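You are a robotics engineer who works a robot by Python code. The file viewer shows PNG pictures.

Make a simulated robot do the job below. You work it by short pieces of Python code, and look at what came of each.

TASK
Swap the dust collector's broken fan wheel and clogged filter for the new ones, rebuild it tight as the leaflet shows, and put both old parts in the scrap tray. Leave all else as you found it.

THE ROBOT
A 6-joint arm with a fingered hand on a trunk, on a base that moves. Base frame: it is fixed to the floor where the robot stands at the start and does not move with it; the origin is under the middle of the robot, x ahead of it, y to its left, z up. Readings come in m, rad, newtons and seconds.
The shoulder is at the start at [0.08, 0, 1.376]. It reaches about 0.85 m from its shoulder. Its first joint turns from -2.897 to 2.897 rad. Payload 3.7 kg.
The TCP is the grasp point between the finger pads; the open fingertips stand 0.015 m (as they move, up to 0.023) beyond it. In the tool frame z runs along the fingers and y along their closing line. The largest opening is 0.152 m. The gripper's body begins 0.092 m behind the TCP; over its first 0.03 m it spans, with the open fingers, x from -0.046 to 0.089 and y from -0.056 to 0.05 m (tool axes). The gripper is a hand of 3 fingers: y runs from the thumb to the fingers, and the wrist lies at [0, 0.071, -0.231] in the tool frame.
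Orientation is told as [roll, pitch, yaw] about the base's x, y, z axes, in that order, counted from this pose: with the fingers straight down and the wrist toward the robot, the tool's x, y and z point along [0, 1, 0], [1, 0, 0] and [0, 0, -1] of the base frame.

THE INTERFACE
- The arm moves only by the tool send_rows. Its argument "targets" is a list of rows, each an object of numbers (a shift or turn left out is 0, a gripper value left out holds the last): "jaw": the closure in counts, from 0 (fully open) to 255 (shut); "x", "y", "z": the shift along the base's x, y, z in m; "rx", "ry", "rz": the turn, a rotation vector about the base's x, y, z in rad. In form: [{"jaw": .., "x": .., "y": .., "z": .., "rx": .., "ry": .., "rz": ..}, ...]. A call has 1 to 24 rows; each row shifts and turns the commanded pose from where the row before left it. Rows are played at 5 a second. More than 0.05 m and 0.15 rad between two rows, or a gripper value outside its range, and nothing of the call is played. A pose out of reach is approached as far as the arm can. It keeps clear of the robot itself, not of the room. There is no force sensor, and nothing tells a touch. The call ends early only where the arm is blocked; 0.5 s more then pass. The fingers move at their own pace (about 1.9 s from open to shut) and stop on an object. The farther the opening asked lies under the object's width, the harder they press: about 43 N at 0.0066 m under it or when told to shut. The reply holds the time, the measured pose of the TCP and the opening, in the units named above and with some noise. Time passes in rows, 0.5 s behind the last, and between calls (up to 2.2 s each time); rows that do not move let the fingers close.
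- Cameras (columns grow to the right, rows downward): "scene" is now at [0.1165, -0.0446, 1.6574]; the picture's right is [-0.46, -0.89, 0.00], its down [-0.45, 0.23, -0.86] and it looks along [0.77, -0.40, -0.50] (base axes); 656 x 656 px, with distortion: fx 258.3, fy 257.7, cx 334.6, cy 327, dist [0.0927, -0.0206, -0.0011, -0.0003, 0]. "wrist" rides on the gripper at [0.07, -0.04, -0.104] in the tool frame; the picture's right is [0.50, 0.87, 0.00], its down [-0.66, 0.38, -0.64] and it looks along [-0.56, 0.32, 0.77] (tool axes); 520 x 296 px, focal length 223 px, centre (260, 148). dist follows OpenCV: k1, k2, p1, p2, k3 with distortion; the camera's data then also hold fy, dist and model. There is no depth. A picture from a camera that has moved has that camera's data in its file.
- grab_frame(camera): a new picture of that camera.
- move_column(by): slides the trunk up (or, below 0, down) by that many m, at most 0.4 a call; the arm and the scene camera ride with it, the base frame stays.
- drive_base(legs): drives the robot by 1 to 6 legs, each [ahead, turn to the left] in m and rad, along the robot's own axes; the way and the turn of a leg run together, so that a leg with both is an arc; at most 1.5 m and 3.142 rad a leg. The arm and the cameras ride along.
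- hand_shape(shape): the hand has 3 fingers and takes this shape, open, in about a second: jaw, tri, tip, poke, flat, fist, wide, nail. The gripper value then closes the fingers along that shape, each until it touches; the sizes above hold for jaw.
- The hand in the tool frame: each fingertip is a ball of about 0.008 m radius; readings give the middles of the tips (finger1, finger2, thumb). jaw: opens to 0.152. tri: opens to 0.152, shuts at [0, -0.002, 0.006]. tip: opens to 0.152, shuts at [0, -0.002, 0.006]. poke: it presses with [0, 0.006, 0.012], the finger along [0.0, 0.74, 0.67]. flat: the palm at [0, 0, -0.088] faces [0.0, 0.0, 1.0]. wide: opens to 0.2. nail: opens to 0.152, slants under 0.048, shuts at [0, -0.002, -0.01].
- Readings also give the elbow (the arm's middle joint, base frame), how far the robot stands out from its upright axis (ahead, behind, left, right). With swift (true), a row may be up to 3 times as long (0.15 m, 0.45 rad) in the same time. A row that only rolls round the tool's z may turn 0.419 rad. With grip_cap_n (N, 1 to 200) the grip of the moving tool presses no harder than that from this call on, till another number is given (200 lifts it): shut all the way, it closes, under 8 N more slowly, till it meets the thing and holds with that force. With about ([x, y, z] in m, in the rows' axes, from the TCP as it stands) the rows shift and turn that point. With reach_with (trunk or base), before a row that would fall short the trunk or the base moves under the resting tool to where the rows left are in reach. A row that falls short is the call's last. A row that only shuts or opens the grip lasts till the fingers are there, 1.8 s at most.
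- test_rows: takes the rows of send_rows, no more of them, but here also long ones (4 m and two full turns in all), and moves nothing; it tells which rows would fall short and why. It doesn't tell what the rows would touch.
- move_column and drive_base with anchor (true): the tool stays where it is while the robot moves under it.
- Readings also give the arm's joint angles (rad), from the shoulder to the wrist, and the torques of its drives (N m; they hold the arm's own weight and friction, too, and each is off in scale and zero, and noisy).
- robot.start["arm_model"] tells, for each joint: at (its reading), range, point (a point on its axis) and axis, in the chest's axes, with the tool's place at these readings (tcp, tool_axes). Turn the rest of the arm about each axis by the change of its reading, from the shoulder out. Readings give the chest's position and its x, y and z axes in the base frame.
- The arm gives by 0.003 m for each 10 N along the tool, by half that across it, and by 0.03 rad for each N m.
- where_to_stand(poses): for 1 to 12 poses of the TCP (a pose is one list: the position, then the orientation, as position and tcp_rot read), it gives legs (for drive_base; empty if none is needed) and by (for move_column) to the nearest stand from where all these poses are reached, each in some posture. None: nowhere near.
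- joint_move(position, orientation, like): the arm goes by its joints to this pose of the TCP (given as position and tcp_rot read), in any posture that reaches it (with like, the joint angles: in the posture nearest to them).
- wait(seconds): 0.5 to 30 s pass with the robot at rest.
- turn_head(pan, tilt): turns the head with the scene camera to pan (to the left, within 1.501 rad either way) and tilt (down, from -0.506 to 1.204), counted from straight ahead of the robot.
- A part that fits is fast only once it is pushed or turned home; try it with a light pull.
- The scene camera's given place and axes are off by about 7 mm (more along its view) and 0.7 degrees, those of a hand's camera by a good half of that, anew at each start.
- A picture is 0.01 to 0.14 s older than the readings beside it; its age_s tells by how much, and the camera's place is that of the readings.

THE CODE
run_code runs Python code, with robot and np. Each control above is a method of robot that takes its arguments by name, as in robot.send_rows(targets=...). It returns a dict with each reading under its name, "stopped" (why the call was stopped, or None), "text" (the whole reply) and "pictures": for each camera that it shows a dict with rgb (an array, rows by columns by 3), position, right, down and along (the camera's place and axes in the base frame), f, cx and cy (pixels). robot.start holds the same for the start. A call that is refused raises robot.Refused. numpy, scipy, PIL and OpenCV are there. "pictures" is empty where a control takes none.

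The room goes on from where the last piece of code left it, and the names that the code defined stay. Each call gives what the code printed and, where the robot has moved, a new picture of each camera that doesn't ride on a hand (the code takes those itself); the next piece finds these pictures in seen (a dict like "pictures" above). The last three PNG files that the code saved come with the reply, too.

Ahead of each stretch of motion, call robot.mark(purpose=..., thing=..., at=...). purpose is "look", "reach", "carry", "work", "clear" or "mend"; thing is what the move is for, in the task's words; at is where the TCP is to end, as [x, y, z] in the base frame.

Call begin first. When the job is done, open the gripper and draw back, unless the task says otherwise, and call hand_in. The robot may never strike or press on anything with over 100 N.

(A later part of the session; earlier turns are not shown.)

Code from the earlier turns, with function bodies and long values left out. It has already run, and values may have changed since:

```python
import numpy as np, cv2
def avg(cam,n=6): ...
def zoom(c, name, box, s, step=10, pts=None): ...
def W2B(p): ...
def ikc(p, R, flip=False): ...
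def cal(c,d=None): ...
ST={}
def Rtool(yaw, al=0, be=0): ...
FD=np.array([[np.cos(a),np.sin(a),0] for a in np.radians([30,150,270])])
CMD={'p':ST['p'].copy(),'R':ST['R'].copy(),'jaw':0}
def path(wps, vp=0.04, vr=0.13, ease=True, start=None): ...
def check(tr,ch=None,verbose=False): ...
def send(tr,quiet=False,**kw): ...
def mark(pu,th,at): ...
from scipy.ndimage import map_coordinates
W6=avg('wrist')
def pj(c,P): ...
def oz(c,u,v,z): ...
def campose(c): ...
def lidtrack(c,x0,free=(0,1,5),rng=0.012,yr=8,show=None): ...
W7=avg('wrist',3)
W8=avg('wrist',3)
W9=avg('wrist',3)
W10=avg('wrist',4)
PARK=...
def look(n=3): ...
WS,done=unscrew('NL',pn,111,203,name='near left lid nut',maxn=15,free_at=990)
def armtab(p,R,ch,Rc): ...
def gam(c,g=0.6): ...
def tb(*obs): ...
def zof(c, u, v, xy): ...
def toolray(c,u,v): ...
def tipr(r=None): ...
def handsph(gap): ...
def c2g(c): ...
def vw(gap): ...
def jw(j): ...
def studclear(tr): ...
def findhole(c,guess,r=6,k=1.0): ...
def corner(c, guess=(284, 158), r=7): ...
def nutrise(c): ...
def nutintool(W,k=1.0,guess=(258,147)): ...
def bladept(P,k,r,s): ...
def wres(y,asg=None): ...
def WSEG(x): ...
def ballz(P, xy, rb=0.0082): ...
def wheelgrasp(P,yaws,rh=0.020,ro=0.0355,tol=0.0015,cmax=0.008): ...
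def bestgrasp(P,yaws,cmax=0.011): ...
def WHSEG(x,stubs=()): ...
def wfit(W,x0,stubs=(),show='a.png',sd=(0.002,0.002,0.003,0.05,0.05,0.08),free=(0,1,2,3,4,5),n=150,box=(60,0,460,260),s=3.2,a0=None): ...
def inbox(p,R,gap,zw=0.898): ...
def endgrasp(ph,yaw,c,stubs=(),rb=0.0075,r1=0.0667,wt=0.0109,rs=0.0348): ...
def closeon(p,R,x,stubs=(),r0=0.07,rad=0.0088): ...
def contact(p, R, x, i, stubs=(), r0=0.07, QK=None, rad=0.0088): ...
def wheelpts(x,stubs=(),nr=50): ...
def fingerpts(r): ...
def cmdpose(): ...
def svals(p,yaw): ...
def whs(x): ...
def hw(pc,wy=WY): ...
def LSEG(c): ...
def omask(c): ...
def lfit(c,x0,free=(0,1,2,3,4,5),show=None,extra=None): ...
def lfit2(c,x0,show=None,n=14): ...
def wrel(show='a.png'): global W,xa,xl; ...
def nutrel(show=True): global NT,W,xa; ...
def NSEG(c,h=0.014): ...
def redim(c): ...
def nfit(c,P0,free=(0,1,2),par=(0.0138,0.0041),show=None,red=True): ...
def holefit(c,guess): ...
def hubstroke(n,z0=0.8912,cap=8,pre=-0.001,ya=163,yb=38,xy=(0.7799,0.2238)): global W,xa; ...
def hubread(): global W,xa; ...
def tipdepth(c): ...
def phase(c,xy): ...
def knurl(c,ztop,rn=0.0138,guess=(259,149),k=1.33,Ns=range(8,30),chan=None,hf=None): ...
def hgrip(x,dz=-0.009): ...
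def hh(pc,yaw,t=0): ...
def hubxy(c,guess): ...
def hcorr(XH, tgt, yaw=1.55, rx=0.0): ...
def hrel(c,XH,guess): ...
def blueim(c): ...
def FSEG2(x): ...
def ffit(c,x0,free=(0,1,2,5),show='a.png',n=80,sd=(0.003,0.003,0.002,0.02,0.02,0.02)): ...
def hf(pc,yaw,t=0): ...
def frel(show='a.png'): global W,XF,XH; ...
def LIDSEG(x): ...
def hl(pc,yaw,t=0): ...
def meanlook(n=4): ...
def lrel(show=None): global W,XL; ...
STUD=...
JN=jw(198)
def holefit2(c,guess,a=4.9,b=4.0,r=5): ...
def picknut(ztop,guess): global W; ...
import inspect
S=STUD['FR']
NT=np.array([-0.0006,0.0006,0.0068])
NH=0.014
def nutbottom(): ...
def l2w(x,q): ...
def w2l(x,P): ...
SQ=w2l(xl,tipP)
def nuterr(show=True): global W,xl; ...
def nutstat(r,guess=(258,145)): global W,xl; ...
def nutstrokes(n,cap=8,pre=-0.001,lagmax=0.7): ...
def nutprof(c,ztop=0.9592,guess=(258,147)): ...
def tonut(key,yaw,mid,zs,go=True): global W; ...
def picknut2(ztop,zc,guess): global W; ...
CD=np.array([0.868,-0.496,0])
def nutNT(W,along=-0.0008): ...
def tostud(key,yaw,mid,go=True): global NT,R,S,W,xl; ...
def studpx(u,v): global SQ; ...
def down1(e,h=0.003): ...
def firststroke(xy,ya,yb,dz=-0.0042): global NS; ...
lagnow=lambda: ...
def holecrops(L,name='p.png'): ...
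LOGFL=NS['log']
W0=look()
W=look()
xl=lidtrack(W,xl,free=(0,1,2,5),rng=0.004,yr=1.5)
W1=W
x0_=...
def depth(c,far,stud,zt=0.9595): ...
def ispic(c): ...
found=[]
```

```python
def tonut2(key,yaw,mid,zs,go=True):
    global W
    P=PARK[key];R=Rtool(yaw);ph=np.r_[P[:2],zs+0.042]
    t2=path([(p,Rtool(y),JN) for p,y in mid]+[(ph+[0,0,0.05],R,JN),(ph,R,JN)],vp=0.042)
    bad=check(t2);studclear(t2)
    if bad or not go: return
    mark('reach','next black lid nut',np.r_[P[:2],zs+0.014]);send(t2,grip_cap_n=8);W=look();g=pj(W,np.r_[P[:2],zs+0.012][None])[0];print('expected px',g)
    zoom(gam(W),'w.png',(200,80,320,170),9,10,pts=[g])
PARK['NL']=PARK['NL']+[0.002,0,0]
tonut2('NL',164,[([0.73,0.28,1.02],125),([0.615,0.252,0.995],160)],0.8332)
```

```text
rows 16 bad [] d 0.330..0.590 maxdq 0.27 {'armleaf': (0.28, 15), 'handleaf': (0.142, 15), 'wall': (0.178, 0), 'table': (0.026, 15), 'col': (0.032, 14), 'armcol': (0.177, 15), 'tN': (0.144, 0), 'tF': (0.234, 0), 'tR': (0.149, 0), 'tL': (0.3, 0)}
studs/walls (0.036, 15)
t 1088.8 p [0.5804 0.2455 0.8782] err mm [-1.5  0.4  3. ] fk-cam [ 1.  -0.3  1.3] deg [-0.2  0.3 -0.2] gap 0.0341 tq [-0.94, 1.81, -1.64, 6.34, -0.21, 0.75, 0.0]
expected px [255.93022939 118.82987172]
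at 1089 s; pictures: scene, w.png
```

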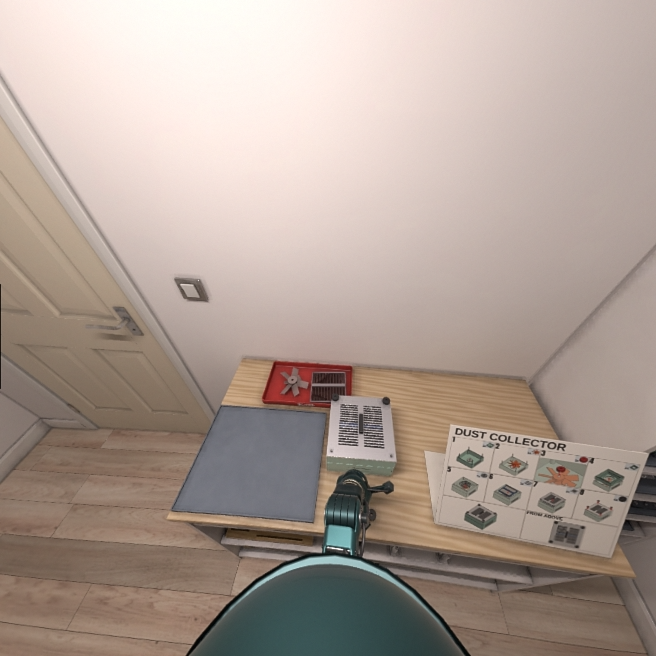

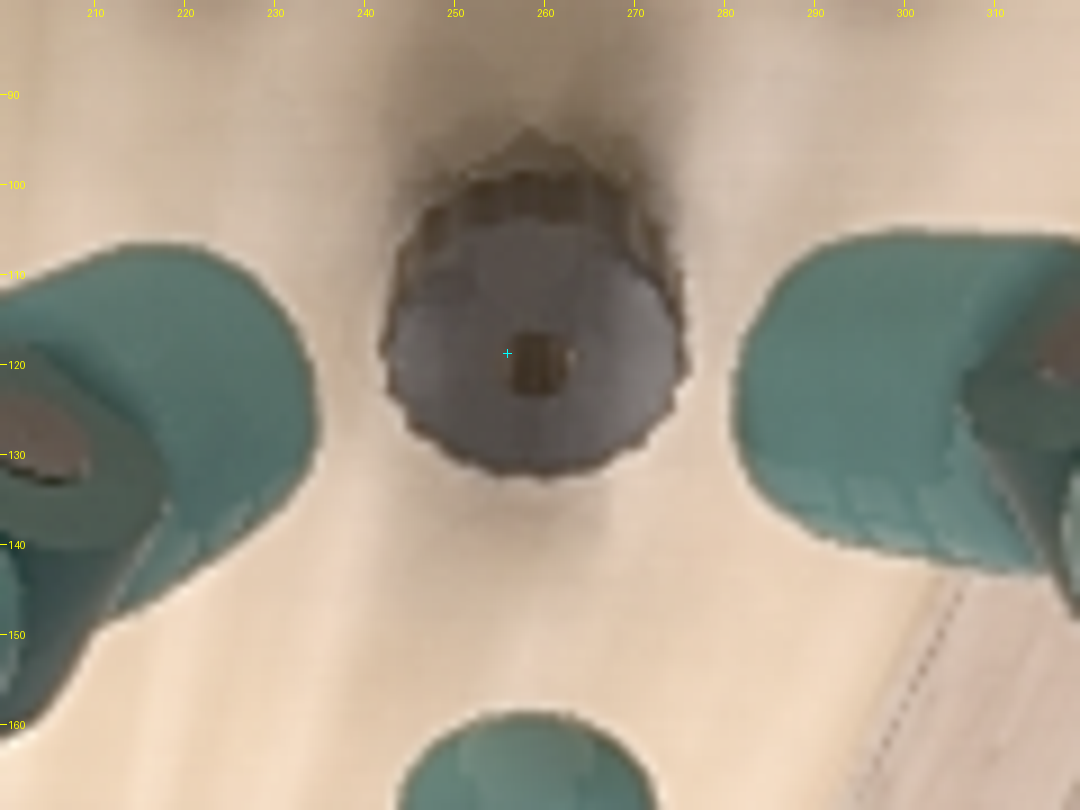

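```python
Pn=picknut2(0.8445,0.8455,(259.3,119.9))
```

```text
hover [259.03 120.09   3.69   3.8 ] [0.5794 0.2461 0.8445]
rows 4 bad [] d 0.414..0.436 maxdq 0.04 {'armleaf': (0.272, 3), 'handleaf': (0.138, 3), 'wall': (0.453, 0), 'table': (-0.004, 3), 'col': (0.032, 0), 'armcol': (0.16, 3), 'tN': (0.244, 3), 'tF': (0.432, 2), 'tR': (0.244, 2), 'tL': (0.422, 2)}
t 1090.1 p [0.5777 0.2466 0.8512] err mm [-2.8  0.7  5.7] fk-cam [ 0.8 -1.3 -0.1] deg [-0.   0.1 -0.3] gap 0.0341 tq [-1.58, 1.05, -1.68, 6.51, -0.32, 0.7, 0.04]
low [256.25 142.  ] [0.5787 0.2469 0.8445] [ 1.   0.3 -0. ] tri [0.5799 0.2427 0.8499]
t 1091.2 p [0.5776 0.2467 0.8512] err mm [-2.8  0.8  5.7] fk-cam [ 1.1 -1.6 -0. ] deg [-0.   0.1 -0.3] gap 0.0212 tq [-1.3, 1.34, -1.66, 6.39, -0.31, 0.66, 0.02]
[[0.0166, 0.0057], [0.0179, 0.0059], [0.0189, 0.0057]]
hole (np.float64(262.75), np.float64(150.75)) nut top in tool [ 0.0015  0.0026 -0.002 ] tips centre [-0.0007 -0.0011]
at 1091 s; pictures: scene, w.png
```

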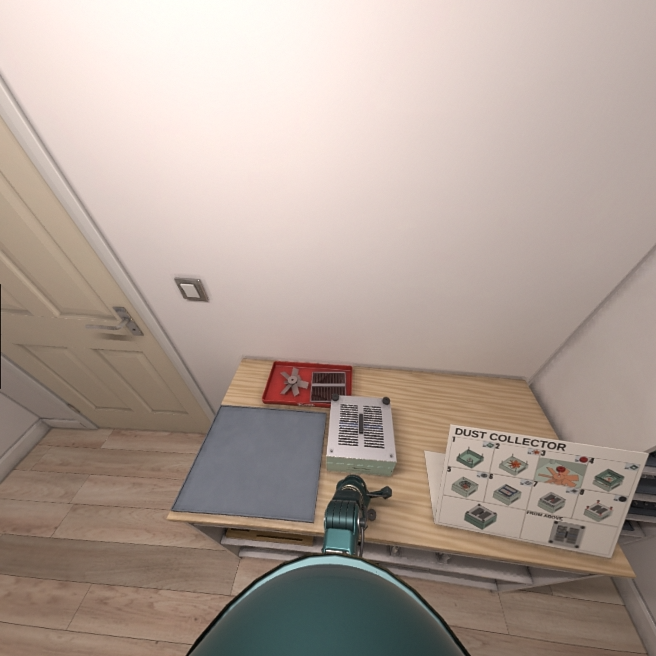

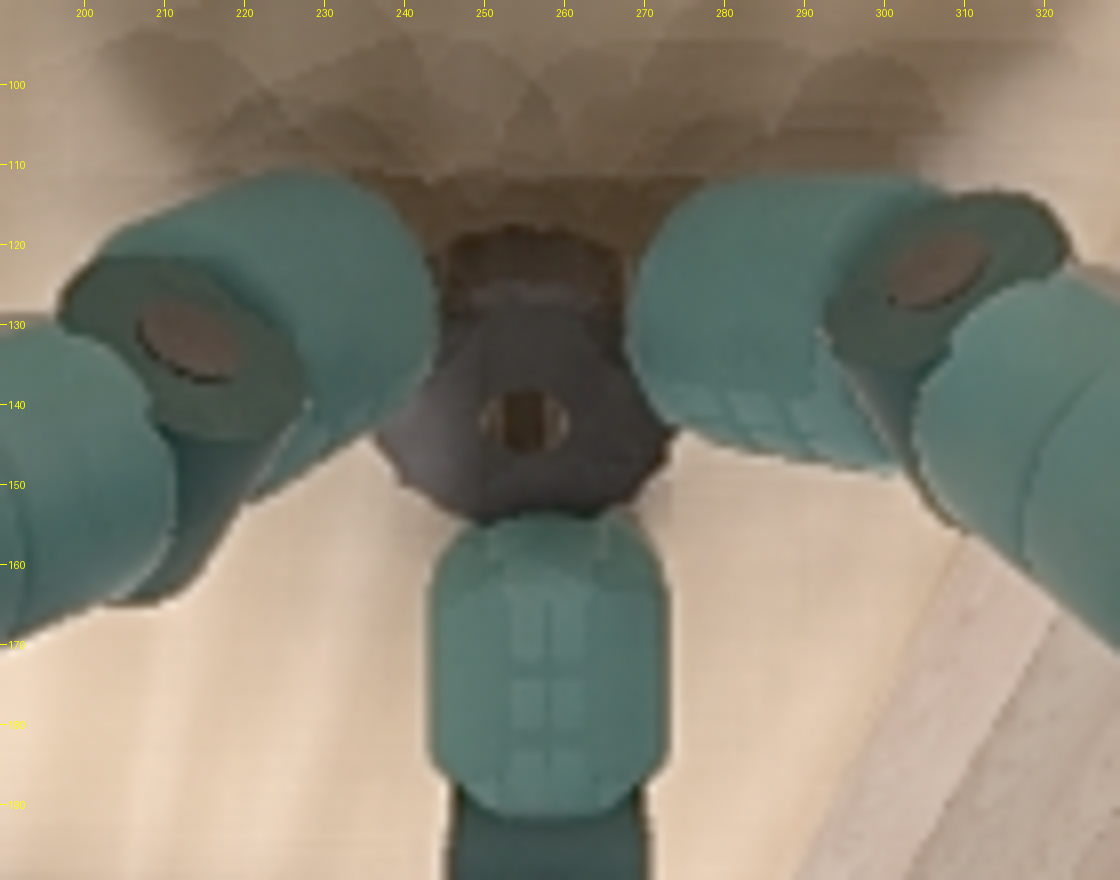

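```python
def findhole3(c,guess,r=4):
    g=c['rgb'].astype(np.float32);u0,v0=guess;best=None;an=np.linspace(0,2*np.pi,32,endpoint=False)
    for du in np.arange(-r,r+.1,.25):
        for dv in np.arange(-r,r+.1,.25):
            u,v=u0+du,v0+dv
            i=np.array([map_coordinates(g[...,k],[v+3.1*np.sin(an),u+4.0*np.cos(an)],order=1) for k in range(3)]);o=np.array([map_coordinates(g[...,k],[v+5*np.sin(an),u+6.1*np.cos(an)],order=1) for k in range(3)])
            d=np.linalg.norm(np.log(o+8)-np.log(i+8),axis=0);s=np.sort(d)[:26].mean()
            if best is None or s>best[0]: best=(s,u,v)
    return best[1:]
print(findhole3(W,(256,143)))
mark('carry','black lid nut to the near left stud',np.r_[STUD['NL'][:2],0.965])
R=CMD['R'].copy();tr=path([(CMD['p']+[0,0,0.04],R,255)],vp=0.014)
if not check(tr):
    send(tr,grip_cap_n=8);W=look();print(tipr(),findhole3(W,(256,143)));zoom(gam(W),'w.png',(190,90,330,200),8,10)
```

```text
(np.float64(256.25), np.float64(142.25))
rows 4 bad [] d 0.400..0.430 maxdq 0.06 {'armleaf': (0.274, 0), 'handleaf': (0.139, 0), 'wall': (0.466, 0), 'table': (0.003, 0), 'col': (0.045, 0), 'armcol': (0.164, 0), 'tN': (0.256, 0), 'tF': (0.444, 0), 'tR': (0.256, 0), 'tL': (0.425, 0)}
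t 1092.5 p [0.5767 0.2439 0.8906] err mm [-3.8 -1.9  5.1] fk-cam [ 0.5 -0.1 -0.4] deg [-0.   0.3 -0.3] gap 0.022 tq [-0.8, 1.22, -1.72, 6.92, -0.15, 0.59, 0.0]
[[0.0158, 0.0041], [0.0179, 0.0059], [0.0189, 0.0057]] (np.float64(256.0), np.float64(142.0))
at 1092 s; pictures: scene, w.png
```

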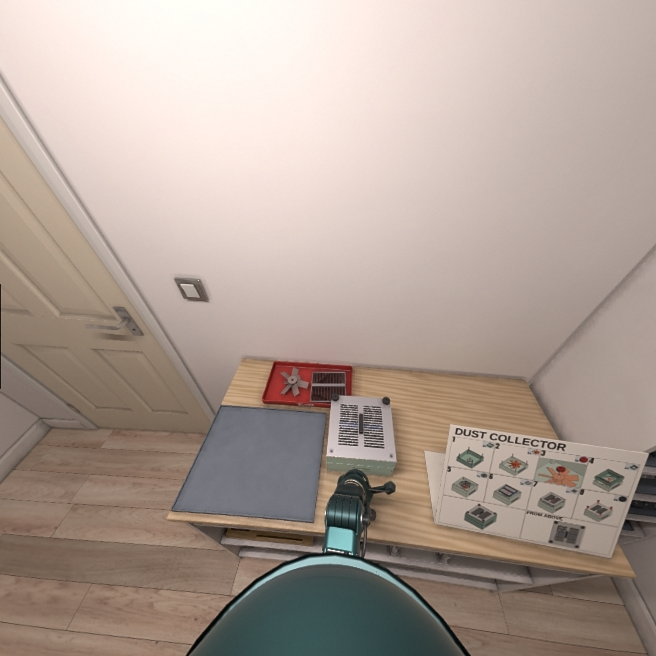

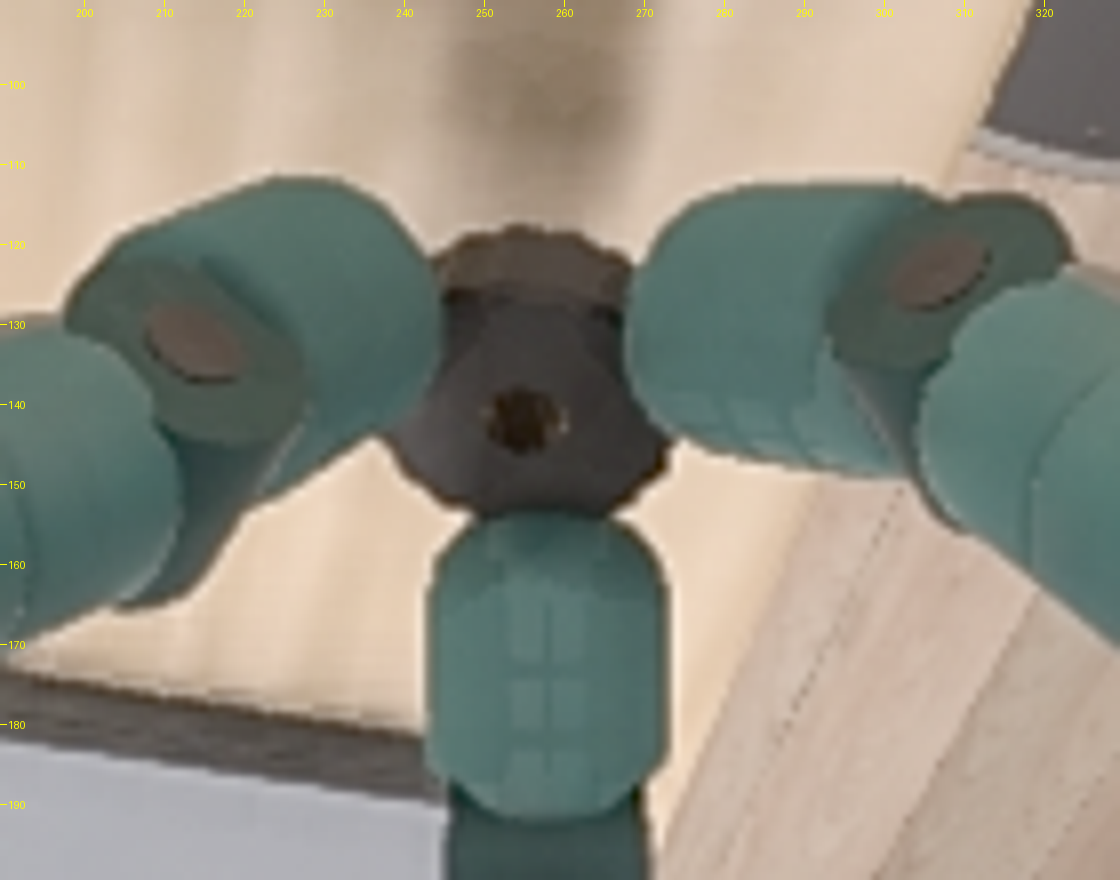

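```python
def NTpx(W,h,along=-0.0008):
    o,d=toolray(W,*h);t=(along-o@CD)/(d@CD);return o+t*d
def hoverstud(key,yaw,mid,err=(-0.0025,0,0.004)):
    global W,xl,S,R
    R=Rtool(yaw);q=dict(NL=(-0.087,0.0867),NR=(-0.087,-0.087))[key];S=l2w(xl,np.r_[q,0.01])
    tr=path([(p,Rtool(y),255) for p,y in mid]+[(np.r_[S[:2],0.9557+0.026+NT[2]+NH]-err,R,255)],vp=0.035)
    bad=check(tr);studclear(tr)
    if bad: return
    send(tr,grip_cap_n=8);W=look();print(tipr(),findhole3(W,(256,143)))
    xl=lidtrack(W,xl,free=(0,1,2,5),rng=0.004,yr=1.5);S=l2w(xl,np.r_[q,0.01])
    pp=pj(W,np.array([S,S-[0,0,0.01]]));print(pp);zoom(gam(W),'w.png',(220,85,300,160),13,5,pts=pp)
NT=NTpx(W,(255.3,142.0));print(NT)
hoverstud('NL',176,[([0.595,0.256,0.965],165),([0.64,0.283,1.008],171)])
```

```text
[-0.00153186 -0.00106784  0.00762407]
rows 7 bad [] d 0.326..0.383 maxdq 0.14 {'armleaf': (0.291, 0), 'handleaf': (0.15, 0), 'wall': (0.345, 6), 'table': (0.056, 0), 'col': (0.039, 6), 'armcol': (0.198, 0), 'tN': (0.213, 6), 'tF': (0.372, 6), 'tR': (0.217, 6), 'tL': (0.353, 6)}
studs/walls (0.026, 6)
t 1094.3 p [0.6911 0.3082 1.0064] err mm [-2.9  0.7  7.1] fk-cam [ 1.3 -0.4  0.7] deg [-0.3  0.2 -0.5] gap 0.0001 tq [-1.06, 5.71, -1.59, 6.53, -0.2, 0.75, 0.07]
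[[0.0082, 0.0078], [0.0095, 0.0075], [0.0087, 0.0071]] (np.float64(252.25), np.float64(143.0))
lid [0.7814 0.2238 0.9443] deg [ 0.23 -0.14  1.1 ] corr -0.95
[[255.63160532 106.47428343]
 [255.7174579  100.47315308]]
at 1094 s; pictures: scene, w.png
```

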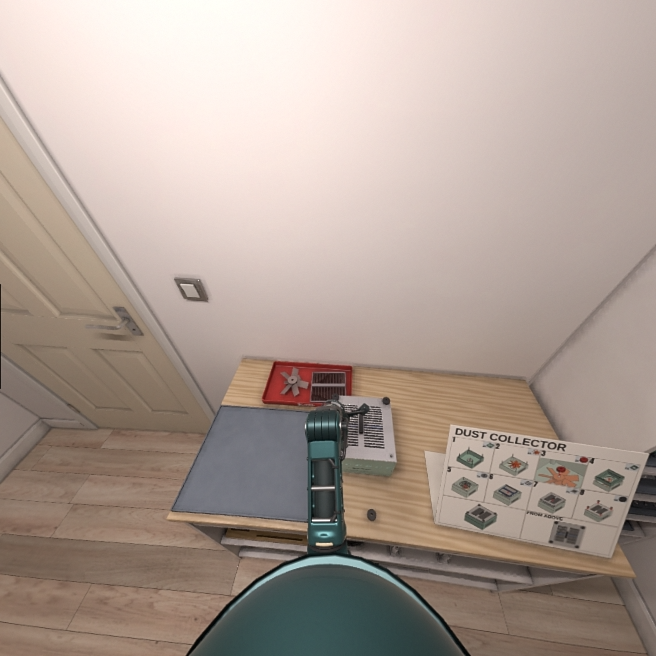

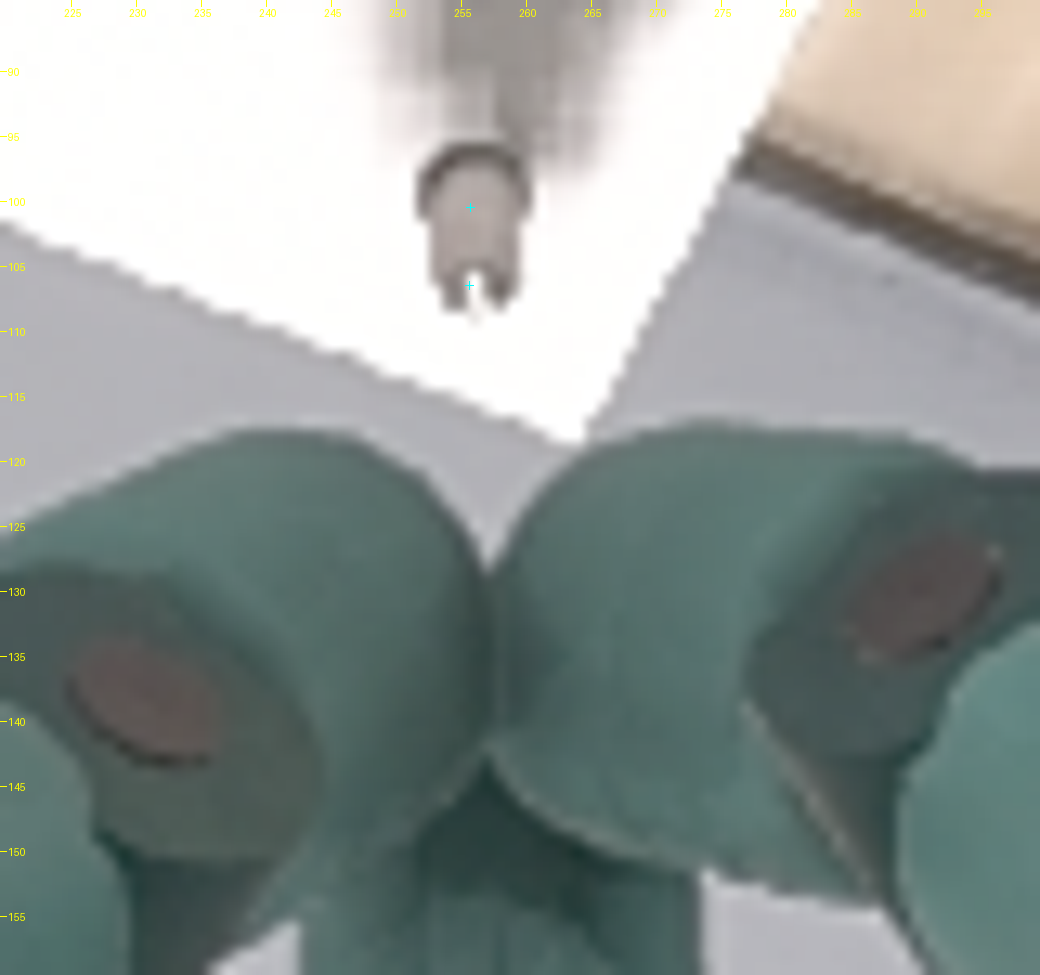

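```python
zoom(gam(W),'w.png',(0,0,520,296),2.6,20);Sc=avg('scene',6);zoom(Sc,'s.png',(150,340,480,600),4,20)
```

```text
at 1094 s; pictures: w.png, s.png
```

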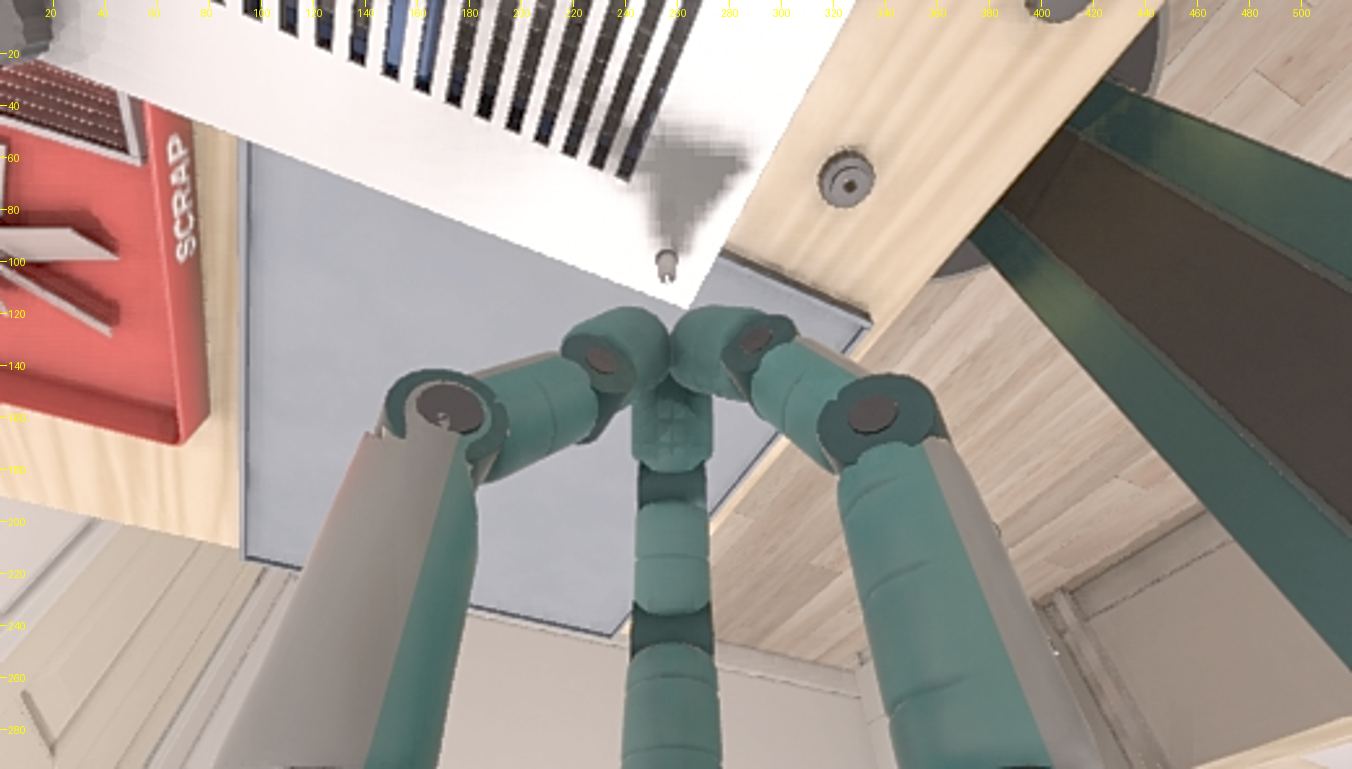

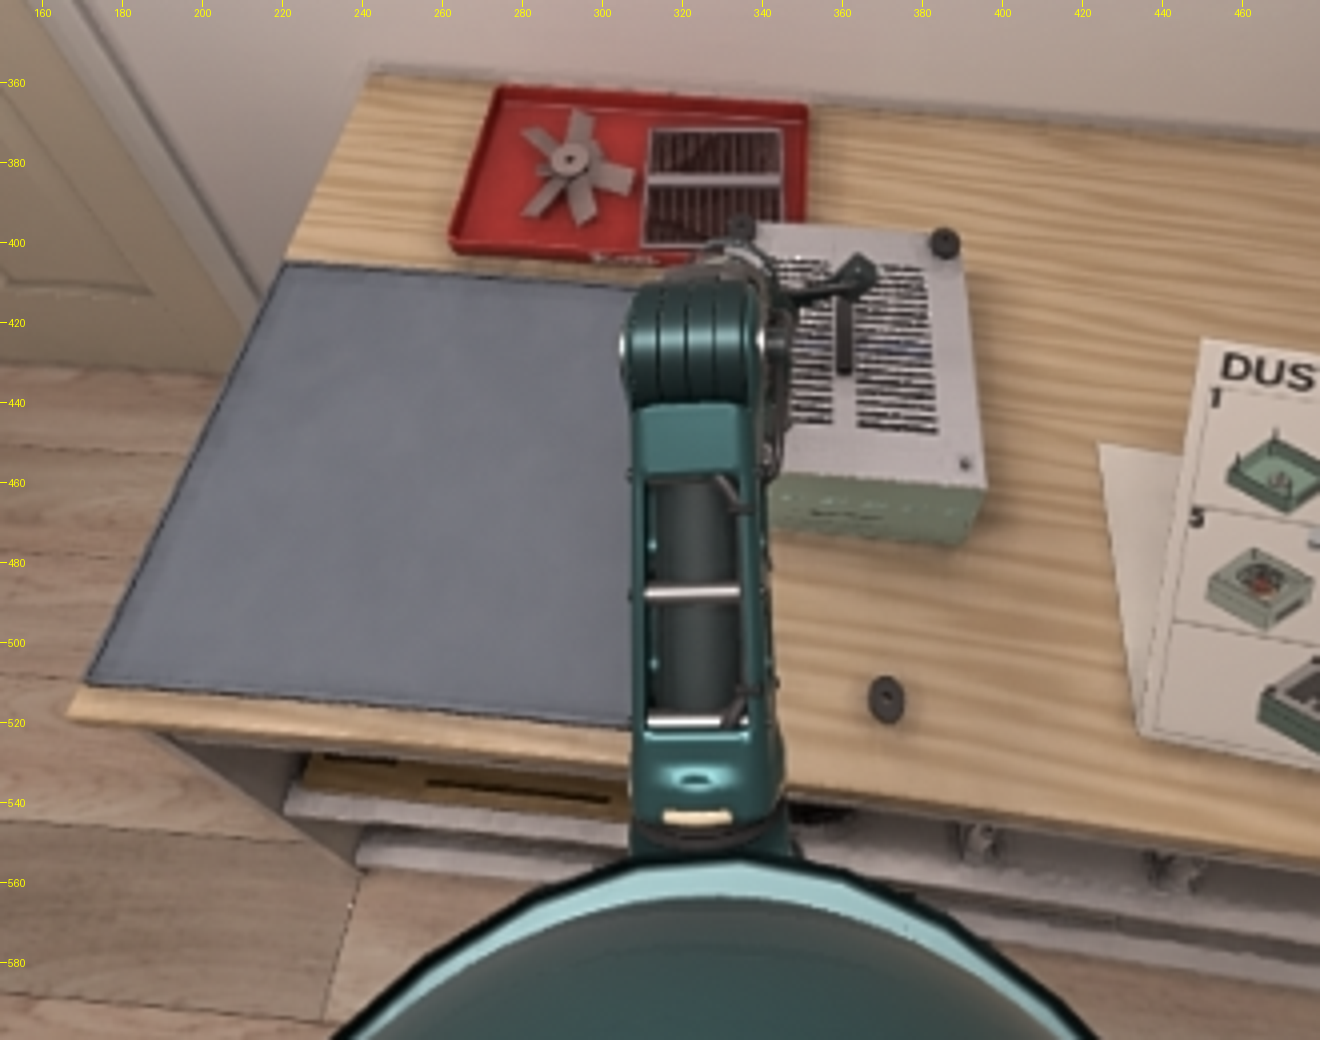

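```python
W=look(8);WD=W;zoom(gam(W),'w.png',(305,48,345,88),24,2);print(oz(W,326.5,71,0.845),oz(W,325,69,0.84))
```

```text
[0.61022936 0.2840313  0.845     ] [0.61118099 0.2838439  0.84      ]
at 1094 s; pictures: w.png
```

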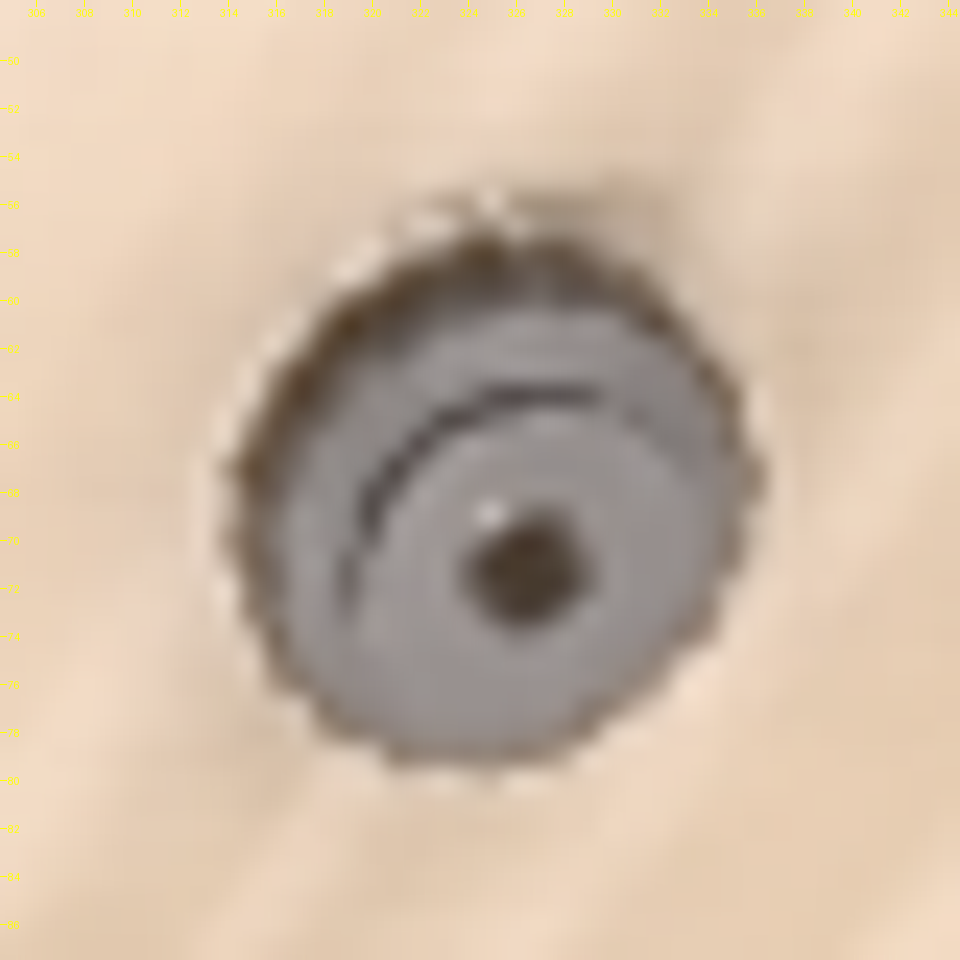

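```python
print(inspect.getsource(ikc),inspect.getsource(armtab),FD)
Hn=handsph(0.023);NCen=np.array([0,0,0.008])   # centre of the knurled rim in the tool
res=[]
for t in (60,65,70,75,80,90):
    best=[]
    for dl in range(0,360,5):   # side of the hand (tool frame angle) that goes down
        dv=np.array([np.cos(np.radians(dl)),np.sin(np.radians(dl)),0]);dn=np.cos(np.radians(t))*np.array([0,0,1.])+np.sin(np.radians(t))*dv
        low=((Hn[:,:3]-NCen)@dn+Hn[:,3]);nut=0.0122*np.sin(np.radians(t))+0.005*np.cos(np.radians(t));best.append((round(float(low.max()-nut)*1e3,1),dl,int(low.argmax())))
    print(t,sorted(best)[:6])
```

```text
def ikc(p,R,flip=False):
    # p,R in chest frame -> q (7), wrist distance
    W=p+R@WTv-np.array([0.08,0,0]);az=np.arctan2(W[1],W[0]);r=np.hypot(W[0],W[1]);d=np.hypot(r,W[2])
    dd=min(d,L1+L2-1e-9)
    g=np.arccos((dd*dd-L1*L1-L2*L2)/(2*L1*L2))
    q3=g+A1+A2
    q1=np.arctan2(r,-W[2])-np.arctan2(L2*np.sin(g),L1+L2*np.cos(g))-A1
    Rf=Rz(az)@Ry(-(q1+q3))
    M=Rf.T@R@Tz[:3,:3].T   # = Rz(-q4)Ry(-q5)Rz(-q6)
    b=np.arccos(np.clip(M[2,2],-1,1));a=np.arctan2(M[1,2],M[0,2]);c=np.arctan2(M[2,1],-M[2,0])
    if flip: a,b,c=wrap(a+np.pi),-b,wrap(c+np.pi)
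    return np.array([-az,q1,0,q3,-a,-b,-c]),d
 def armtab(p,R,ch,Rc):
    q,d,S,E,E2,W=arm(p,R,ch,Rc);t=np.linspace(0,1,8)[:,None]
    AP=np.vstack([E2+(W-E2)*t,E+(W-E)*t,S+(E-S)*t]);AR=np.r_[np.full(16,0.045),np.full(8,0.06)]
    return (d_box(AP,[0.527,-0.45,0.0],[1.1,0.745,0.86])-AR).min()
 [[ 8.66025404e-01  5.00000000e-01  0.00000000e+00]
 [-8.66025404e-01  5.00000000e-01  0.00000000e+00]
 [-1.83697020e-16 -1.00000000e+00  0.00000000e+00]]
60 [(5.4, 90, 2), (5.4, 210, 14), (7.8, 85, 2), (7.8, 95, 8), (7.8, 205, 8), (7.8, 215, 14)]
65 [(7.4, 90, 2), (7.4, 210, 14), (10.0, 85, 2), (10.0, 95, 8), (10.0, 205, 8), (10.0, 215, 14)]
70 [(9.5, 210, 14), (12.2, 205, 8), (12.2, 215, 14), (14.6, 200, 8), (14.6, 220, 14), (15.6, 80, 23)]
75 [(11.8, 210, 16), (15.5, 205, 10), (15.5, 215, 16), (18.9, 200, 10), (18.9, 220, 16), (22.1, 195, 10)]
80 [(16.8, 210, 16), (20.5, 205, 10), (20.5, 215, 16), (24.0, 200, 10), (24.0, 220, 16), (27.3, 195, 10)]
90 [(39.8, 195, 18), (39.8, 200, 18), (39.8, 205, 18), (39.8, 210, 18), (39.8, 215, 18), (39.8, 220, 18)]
at 1094 s; pictures: none, as the robot has not moved
```

```python
NLpx=studpx(256.0,106.6);SQNL=SQ.copy();NUP=np.array([0.6105,0.284])
PARK['NR']=np.array([0.5815,0.178,0.8332])
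tonut2('NR',150,[([0.635,0.245,1.0],162),([0.592,0.19,0.965],151)],0.8322)
```

```text
tip [0.6924 0.3089 0.9541] in lid [-0.0874  0.0868  0.0097] e [  0.2  -0.6 -30.7]
rows 8 bad [] d 0.332..0.417 maxdq 0.15 {'armleaf': (0.237, 7), 'handleaf': (0.09, 7), 'wall': (0.36, 0), 'table': (0.025, 7), 'col': (0.039, 0), 'armcol': (0.173, 7), 'tN': (0.22, 0), 'tF': (0.381, 0), 'tR': (0.221, 0), 'tL': (0.367, 0)}
studs/walls (0.029, 0)
t 1096.4 p [0.5797 0.1782 0.8787] err mm [-1.8  0.2  4.5] fk-cam [-0.4 -0.8  0.6] deg [-0.   0.1 -0.3] gap 0.0334 tq [-1.72, 0.85, -1.89, 7.15, -0.35, 0.7, 0.05]
expected px [255.59248062 118.23524626]
at 1096 s; pictures: scene, w.png
```

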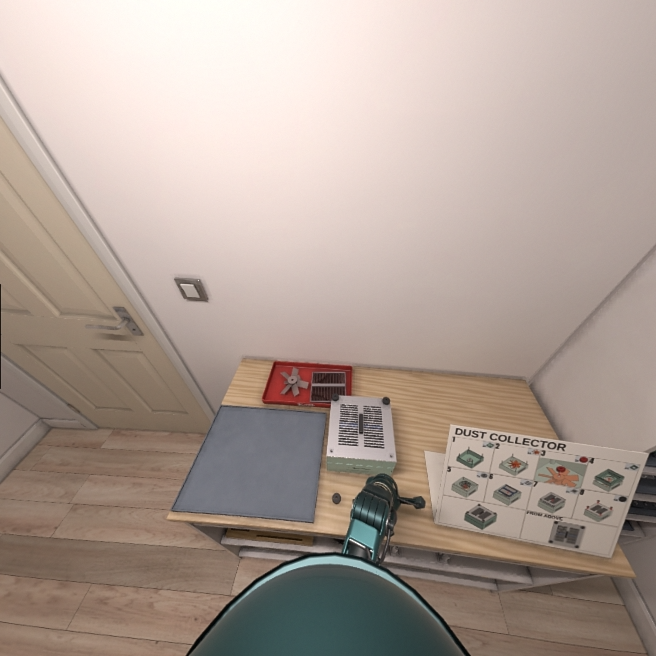

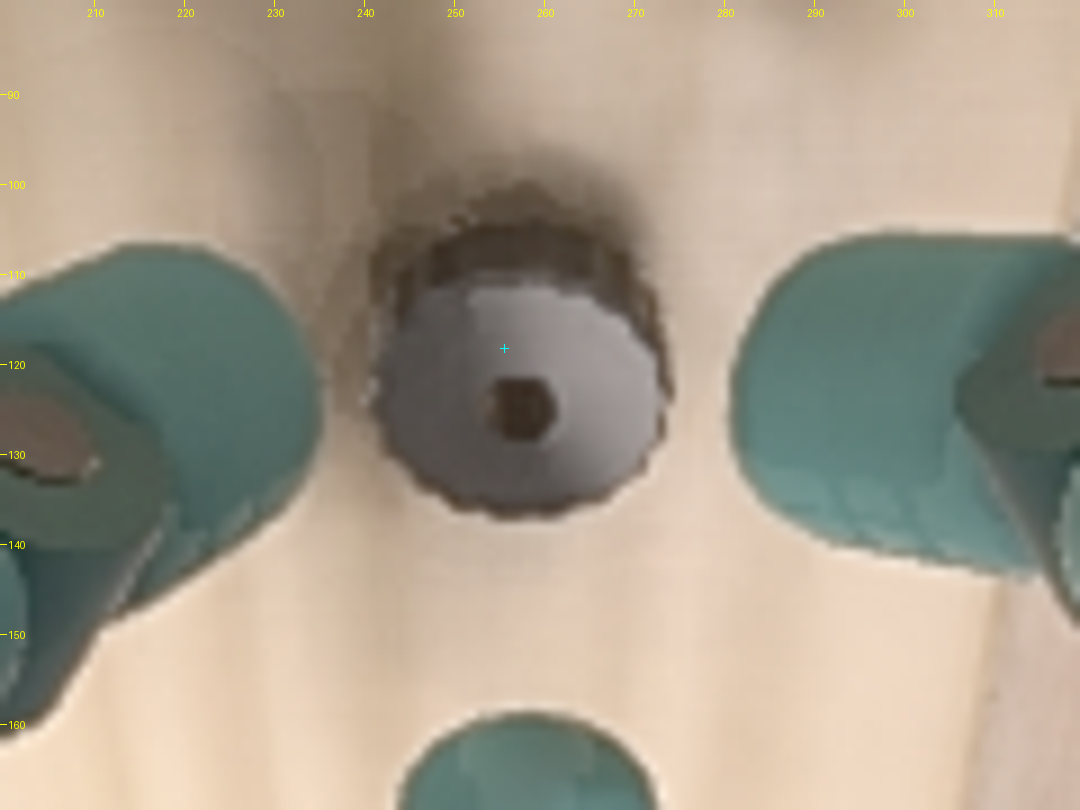

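```python
def lowernut(ztop,zact,h):
    global W,Wh
    R=CMD['R'].copy();Wh=W;P=oz(W,h[0],h[1],ztop);er=ST['pm']-CMD['p'];pc=np.r_[P[:2],zact]-er*[1,0.7,1.1];print('nut',np.round(P,4),'cmd',np.round(pc,4))
    tr=path([(pc+[0,0,0.014],R,JN),(pc,R,JN)],vp=0.012)
    if check(tr) or np.linalg.norm(pc[:2]-CMD['p'][:2])>0.012: return
    send(tr,grip_cap_n=8);W=look();h2=findhole3(W,(258,146),5);P2=oz(W,*h2,ztop);print('low',h2,np.round((P2-ST['pm'])*1e3,1),'tri',np.round(tb((Wh,h[0],h[1]),(W,h2[0],h2[1]))[0],4));zoom(gam(W),'w.png',(190,90,330,200),8,10)
lowernut(0.8440,0.8463,(257.3,125.0))
```

```text
nut [0.5803 0.1841 0.844 ] cmd [0.5821 0.184  0.8413]
rows 4 bad [] d 0.422..0.446 maxdq 0.05 {'armleaf': (0.23, 3), 'handleaf': (0.084, 3), 'wall': (0.457, 1), 'table': (-0.008, 3), 'col': (0.039, 0), 'armcol': (0.152, 3), 'tN': (0.265, 2), 'tF': (0.445, 3), 'tR': (0.264, 3), 'tL': (0.454, 3)}
t 1097.7 p [0.58   0.1848 0.8452] err mm [-2.1  0.8  3.8] fk-cam [-0.9  0.1 -0.3] deg [-0.1  0.1 -0.2] gap 0.0336 tq [-0.58, 1.57, -1.6, 5.62, -0.38, 0.55, -0.08]
low (np.float64(258.25), np.float64(147.0)) [-0.3 -0.4 -1.2] tri [0.58   0.1827 0.8461]
at 1098 s; pictures: scene, w.png
```

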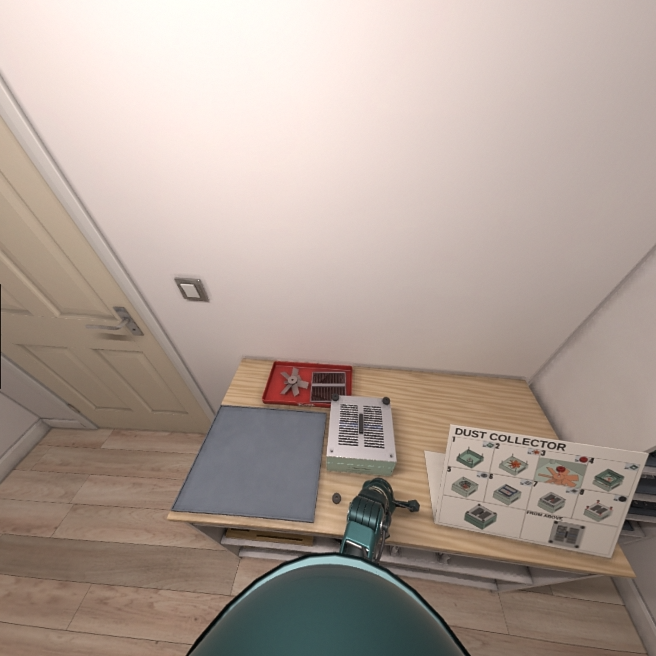

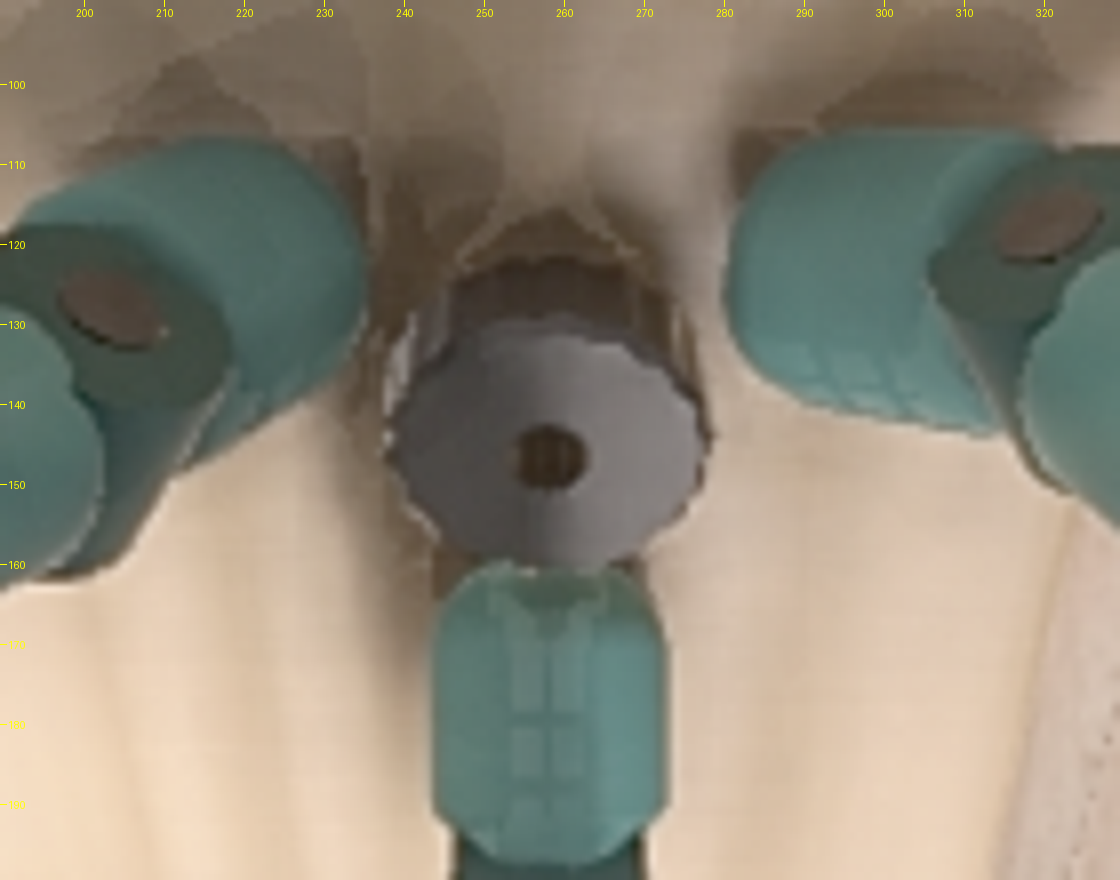

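```python
send([(CMD['p'].copy(),CMD['R'].copy(),255)],grip_cap_n=8);W=look();h=findhole3(W,(258,147),3);print(h,tipr());zoom(gam(W),'a.png',(190,90,330,200),8,10)
if h[1]>145 and ST['r']['finger_gap']>0.018:
    NT=NTpx(W,h);mark('carry','black lid nut to the near left stud',np.r_[STUD['NL'][:2],0.963])
    hoverstud('NL',176,[(CMD['p']+[0,0,0.04],150),([0.595,0.205,0.965],153),([0.645,0.27,1.005],167)],err=(-0.0028,0,0.0065))
```

```text
t 1098.8 p [0.5805 0.1843 0.8449] err mm [-1.5  0.3  3.6] fk-cam [-0.7 -0.2 -0.1] deg [-0.1  0.  -0.2] gap 0.0213 tq [-1.22, 0.64, -1.76, 5.41, -0.22, 0.45, 0.11]
(np.float64(258.5), np.float64(148.0)) [[0.0191, 0.0058], [0.0179, 0.0067], [0.0177, 0.0066]]
rows 10 bad [] d 0.330..0.432 maxdq 0.13 {'armleaf': (0.235, 0), 'handleaf': (0.089, 0), 'wall': (0.344, 9), 'table': (0.008, 0), 'col': (0.03, 9), 'armcol': (0.161, 0), 'tN': (0.206, 9), 'tF': (0.367, 9), 'tR': (0.211, 9), 'tL': (0.347, 9)}
studs/walls (0.018, 9)
t 1101.3 p [0.6938 0.3088 0.9952] err mm [-1.7  0.   4.4] fk-cam [-2.1 -0.4  0.3] deg [-0.3 -0.1 -0.4] gap 0.0209 tq [-0.72, 5.71, -1.66, 6.95, -0.19, 0.8, 0.1]
[[0.0191, 0.0058], [0.0183, 0.0054], [0.0177, 0.0066]] (np.float64(257.5), np.float64(147.0))
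lid [0.7814 0.2241 0.9447] deg [ 0.23 -0.14  1.17] corr -0.92
[[259.33688714 115.31114373]
 [259.32328314 108.67375273]]
at 1101 s; pictures: scene, a.png, w.png
```

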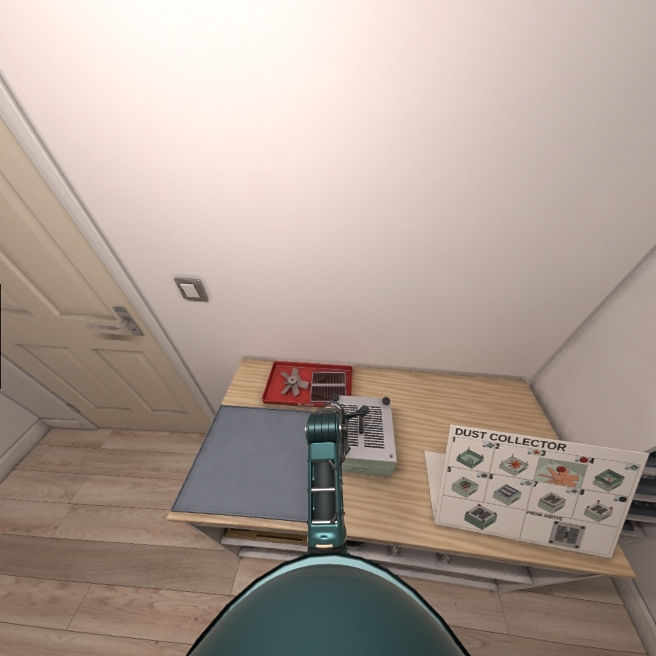

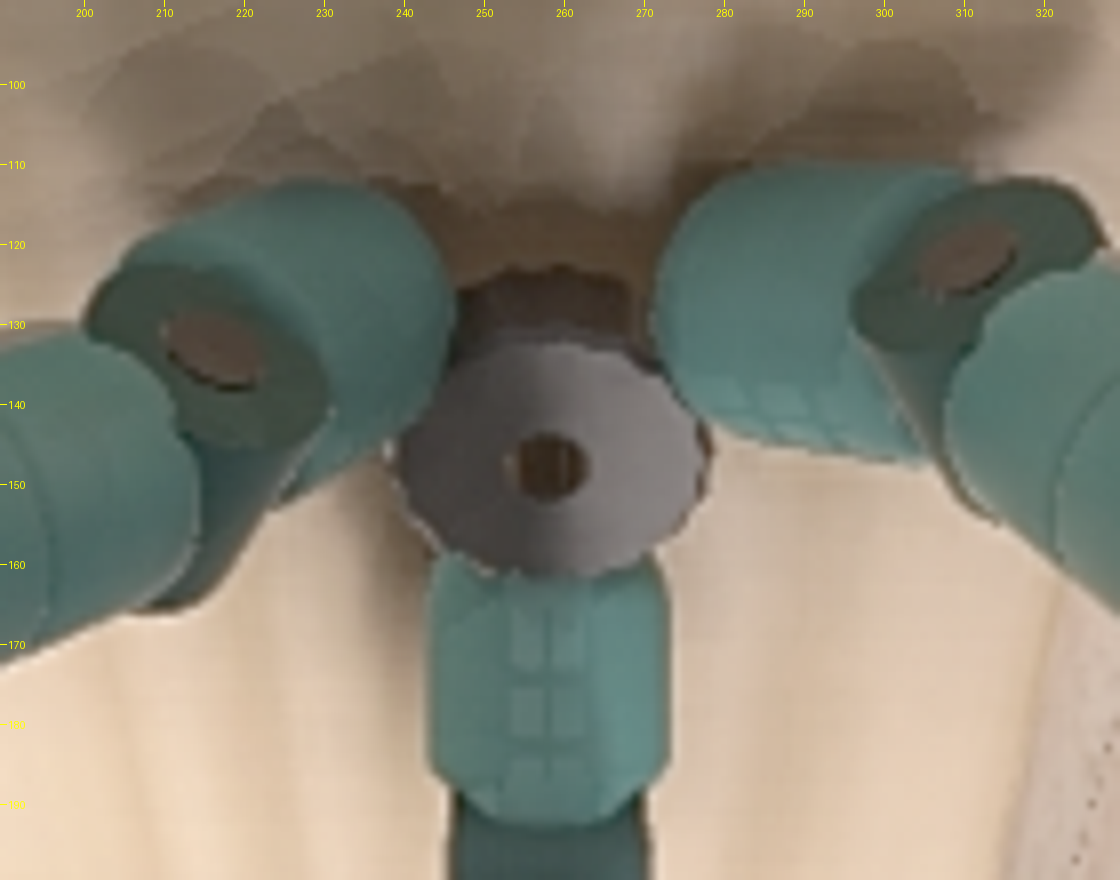

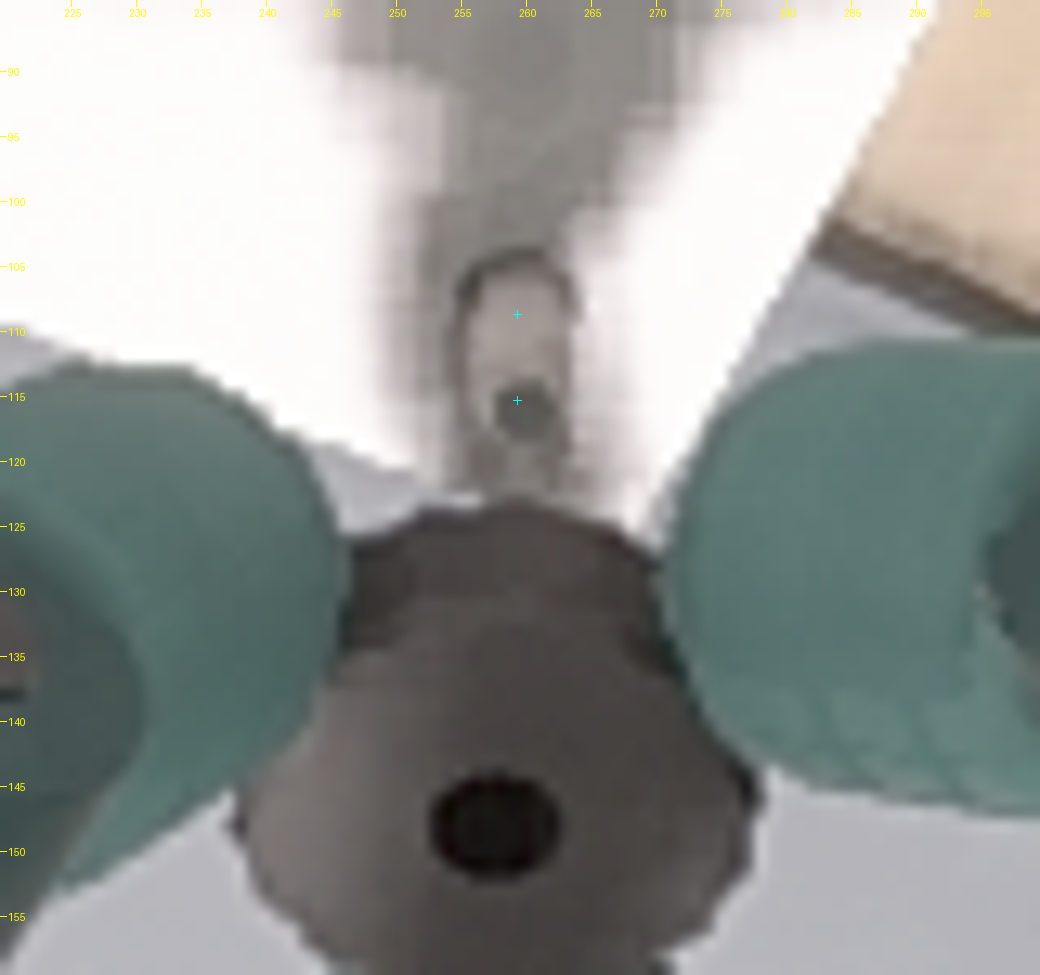

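```python
NT=NTpx(W,(258.1,148.1));print(NT);e=studpx(259.7,116.1);print(SQNL);e=down1(e,0.0035)
```

```text
[-0.00061905  0.00052957  0.00149541]
tip [0.692  0.3097 0.9545] in lid [-0.0876  0.0874  0.0097] e [ -1.4   0.3 -25.1]
[-0.08738703  0.08684937  0.00967619]
rows 4 bad [] d 0.389..0.400 maxdq 0.03 {'armleaf': (0.302, 3), 'handleaf': (0.206, 0), 'wall': (0.344, 0), 'table': (0.12, 3), 'col': (0.009, 3), 'armcol': (0.199, 3), 'tN': (0.194, 3), 'tF': (0.359, 3), 'tR': (0.199, 3), 'tL': (0.34, 3)}
t 1102.5 p [0.6902 0.3094 0.9738] err mm [-4.   0.3  4.7] fk-cam [0.5 0.4 0.4] deg [-0.3 -0.2 -0.5] gap 0.0209 tq [-1.13, 6.0, -1.77, 6.99, -0.22, 0.65, 0.04]
lid [0.7814 0.2243 0.9448] 1.2 tip-nutbottom mm [ 2.1 -0.2 -3.7] hole (np.float64(257.5), np.float64(148.25)) [[0.0191, 0.0058], [0.0187, 0.0064], [0.0177, 0.0066]]
at 1102 s; pictures: scene, w.png
```

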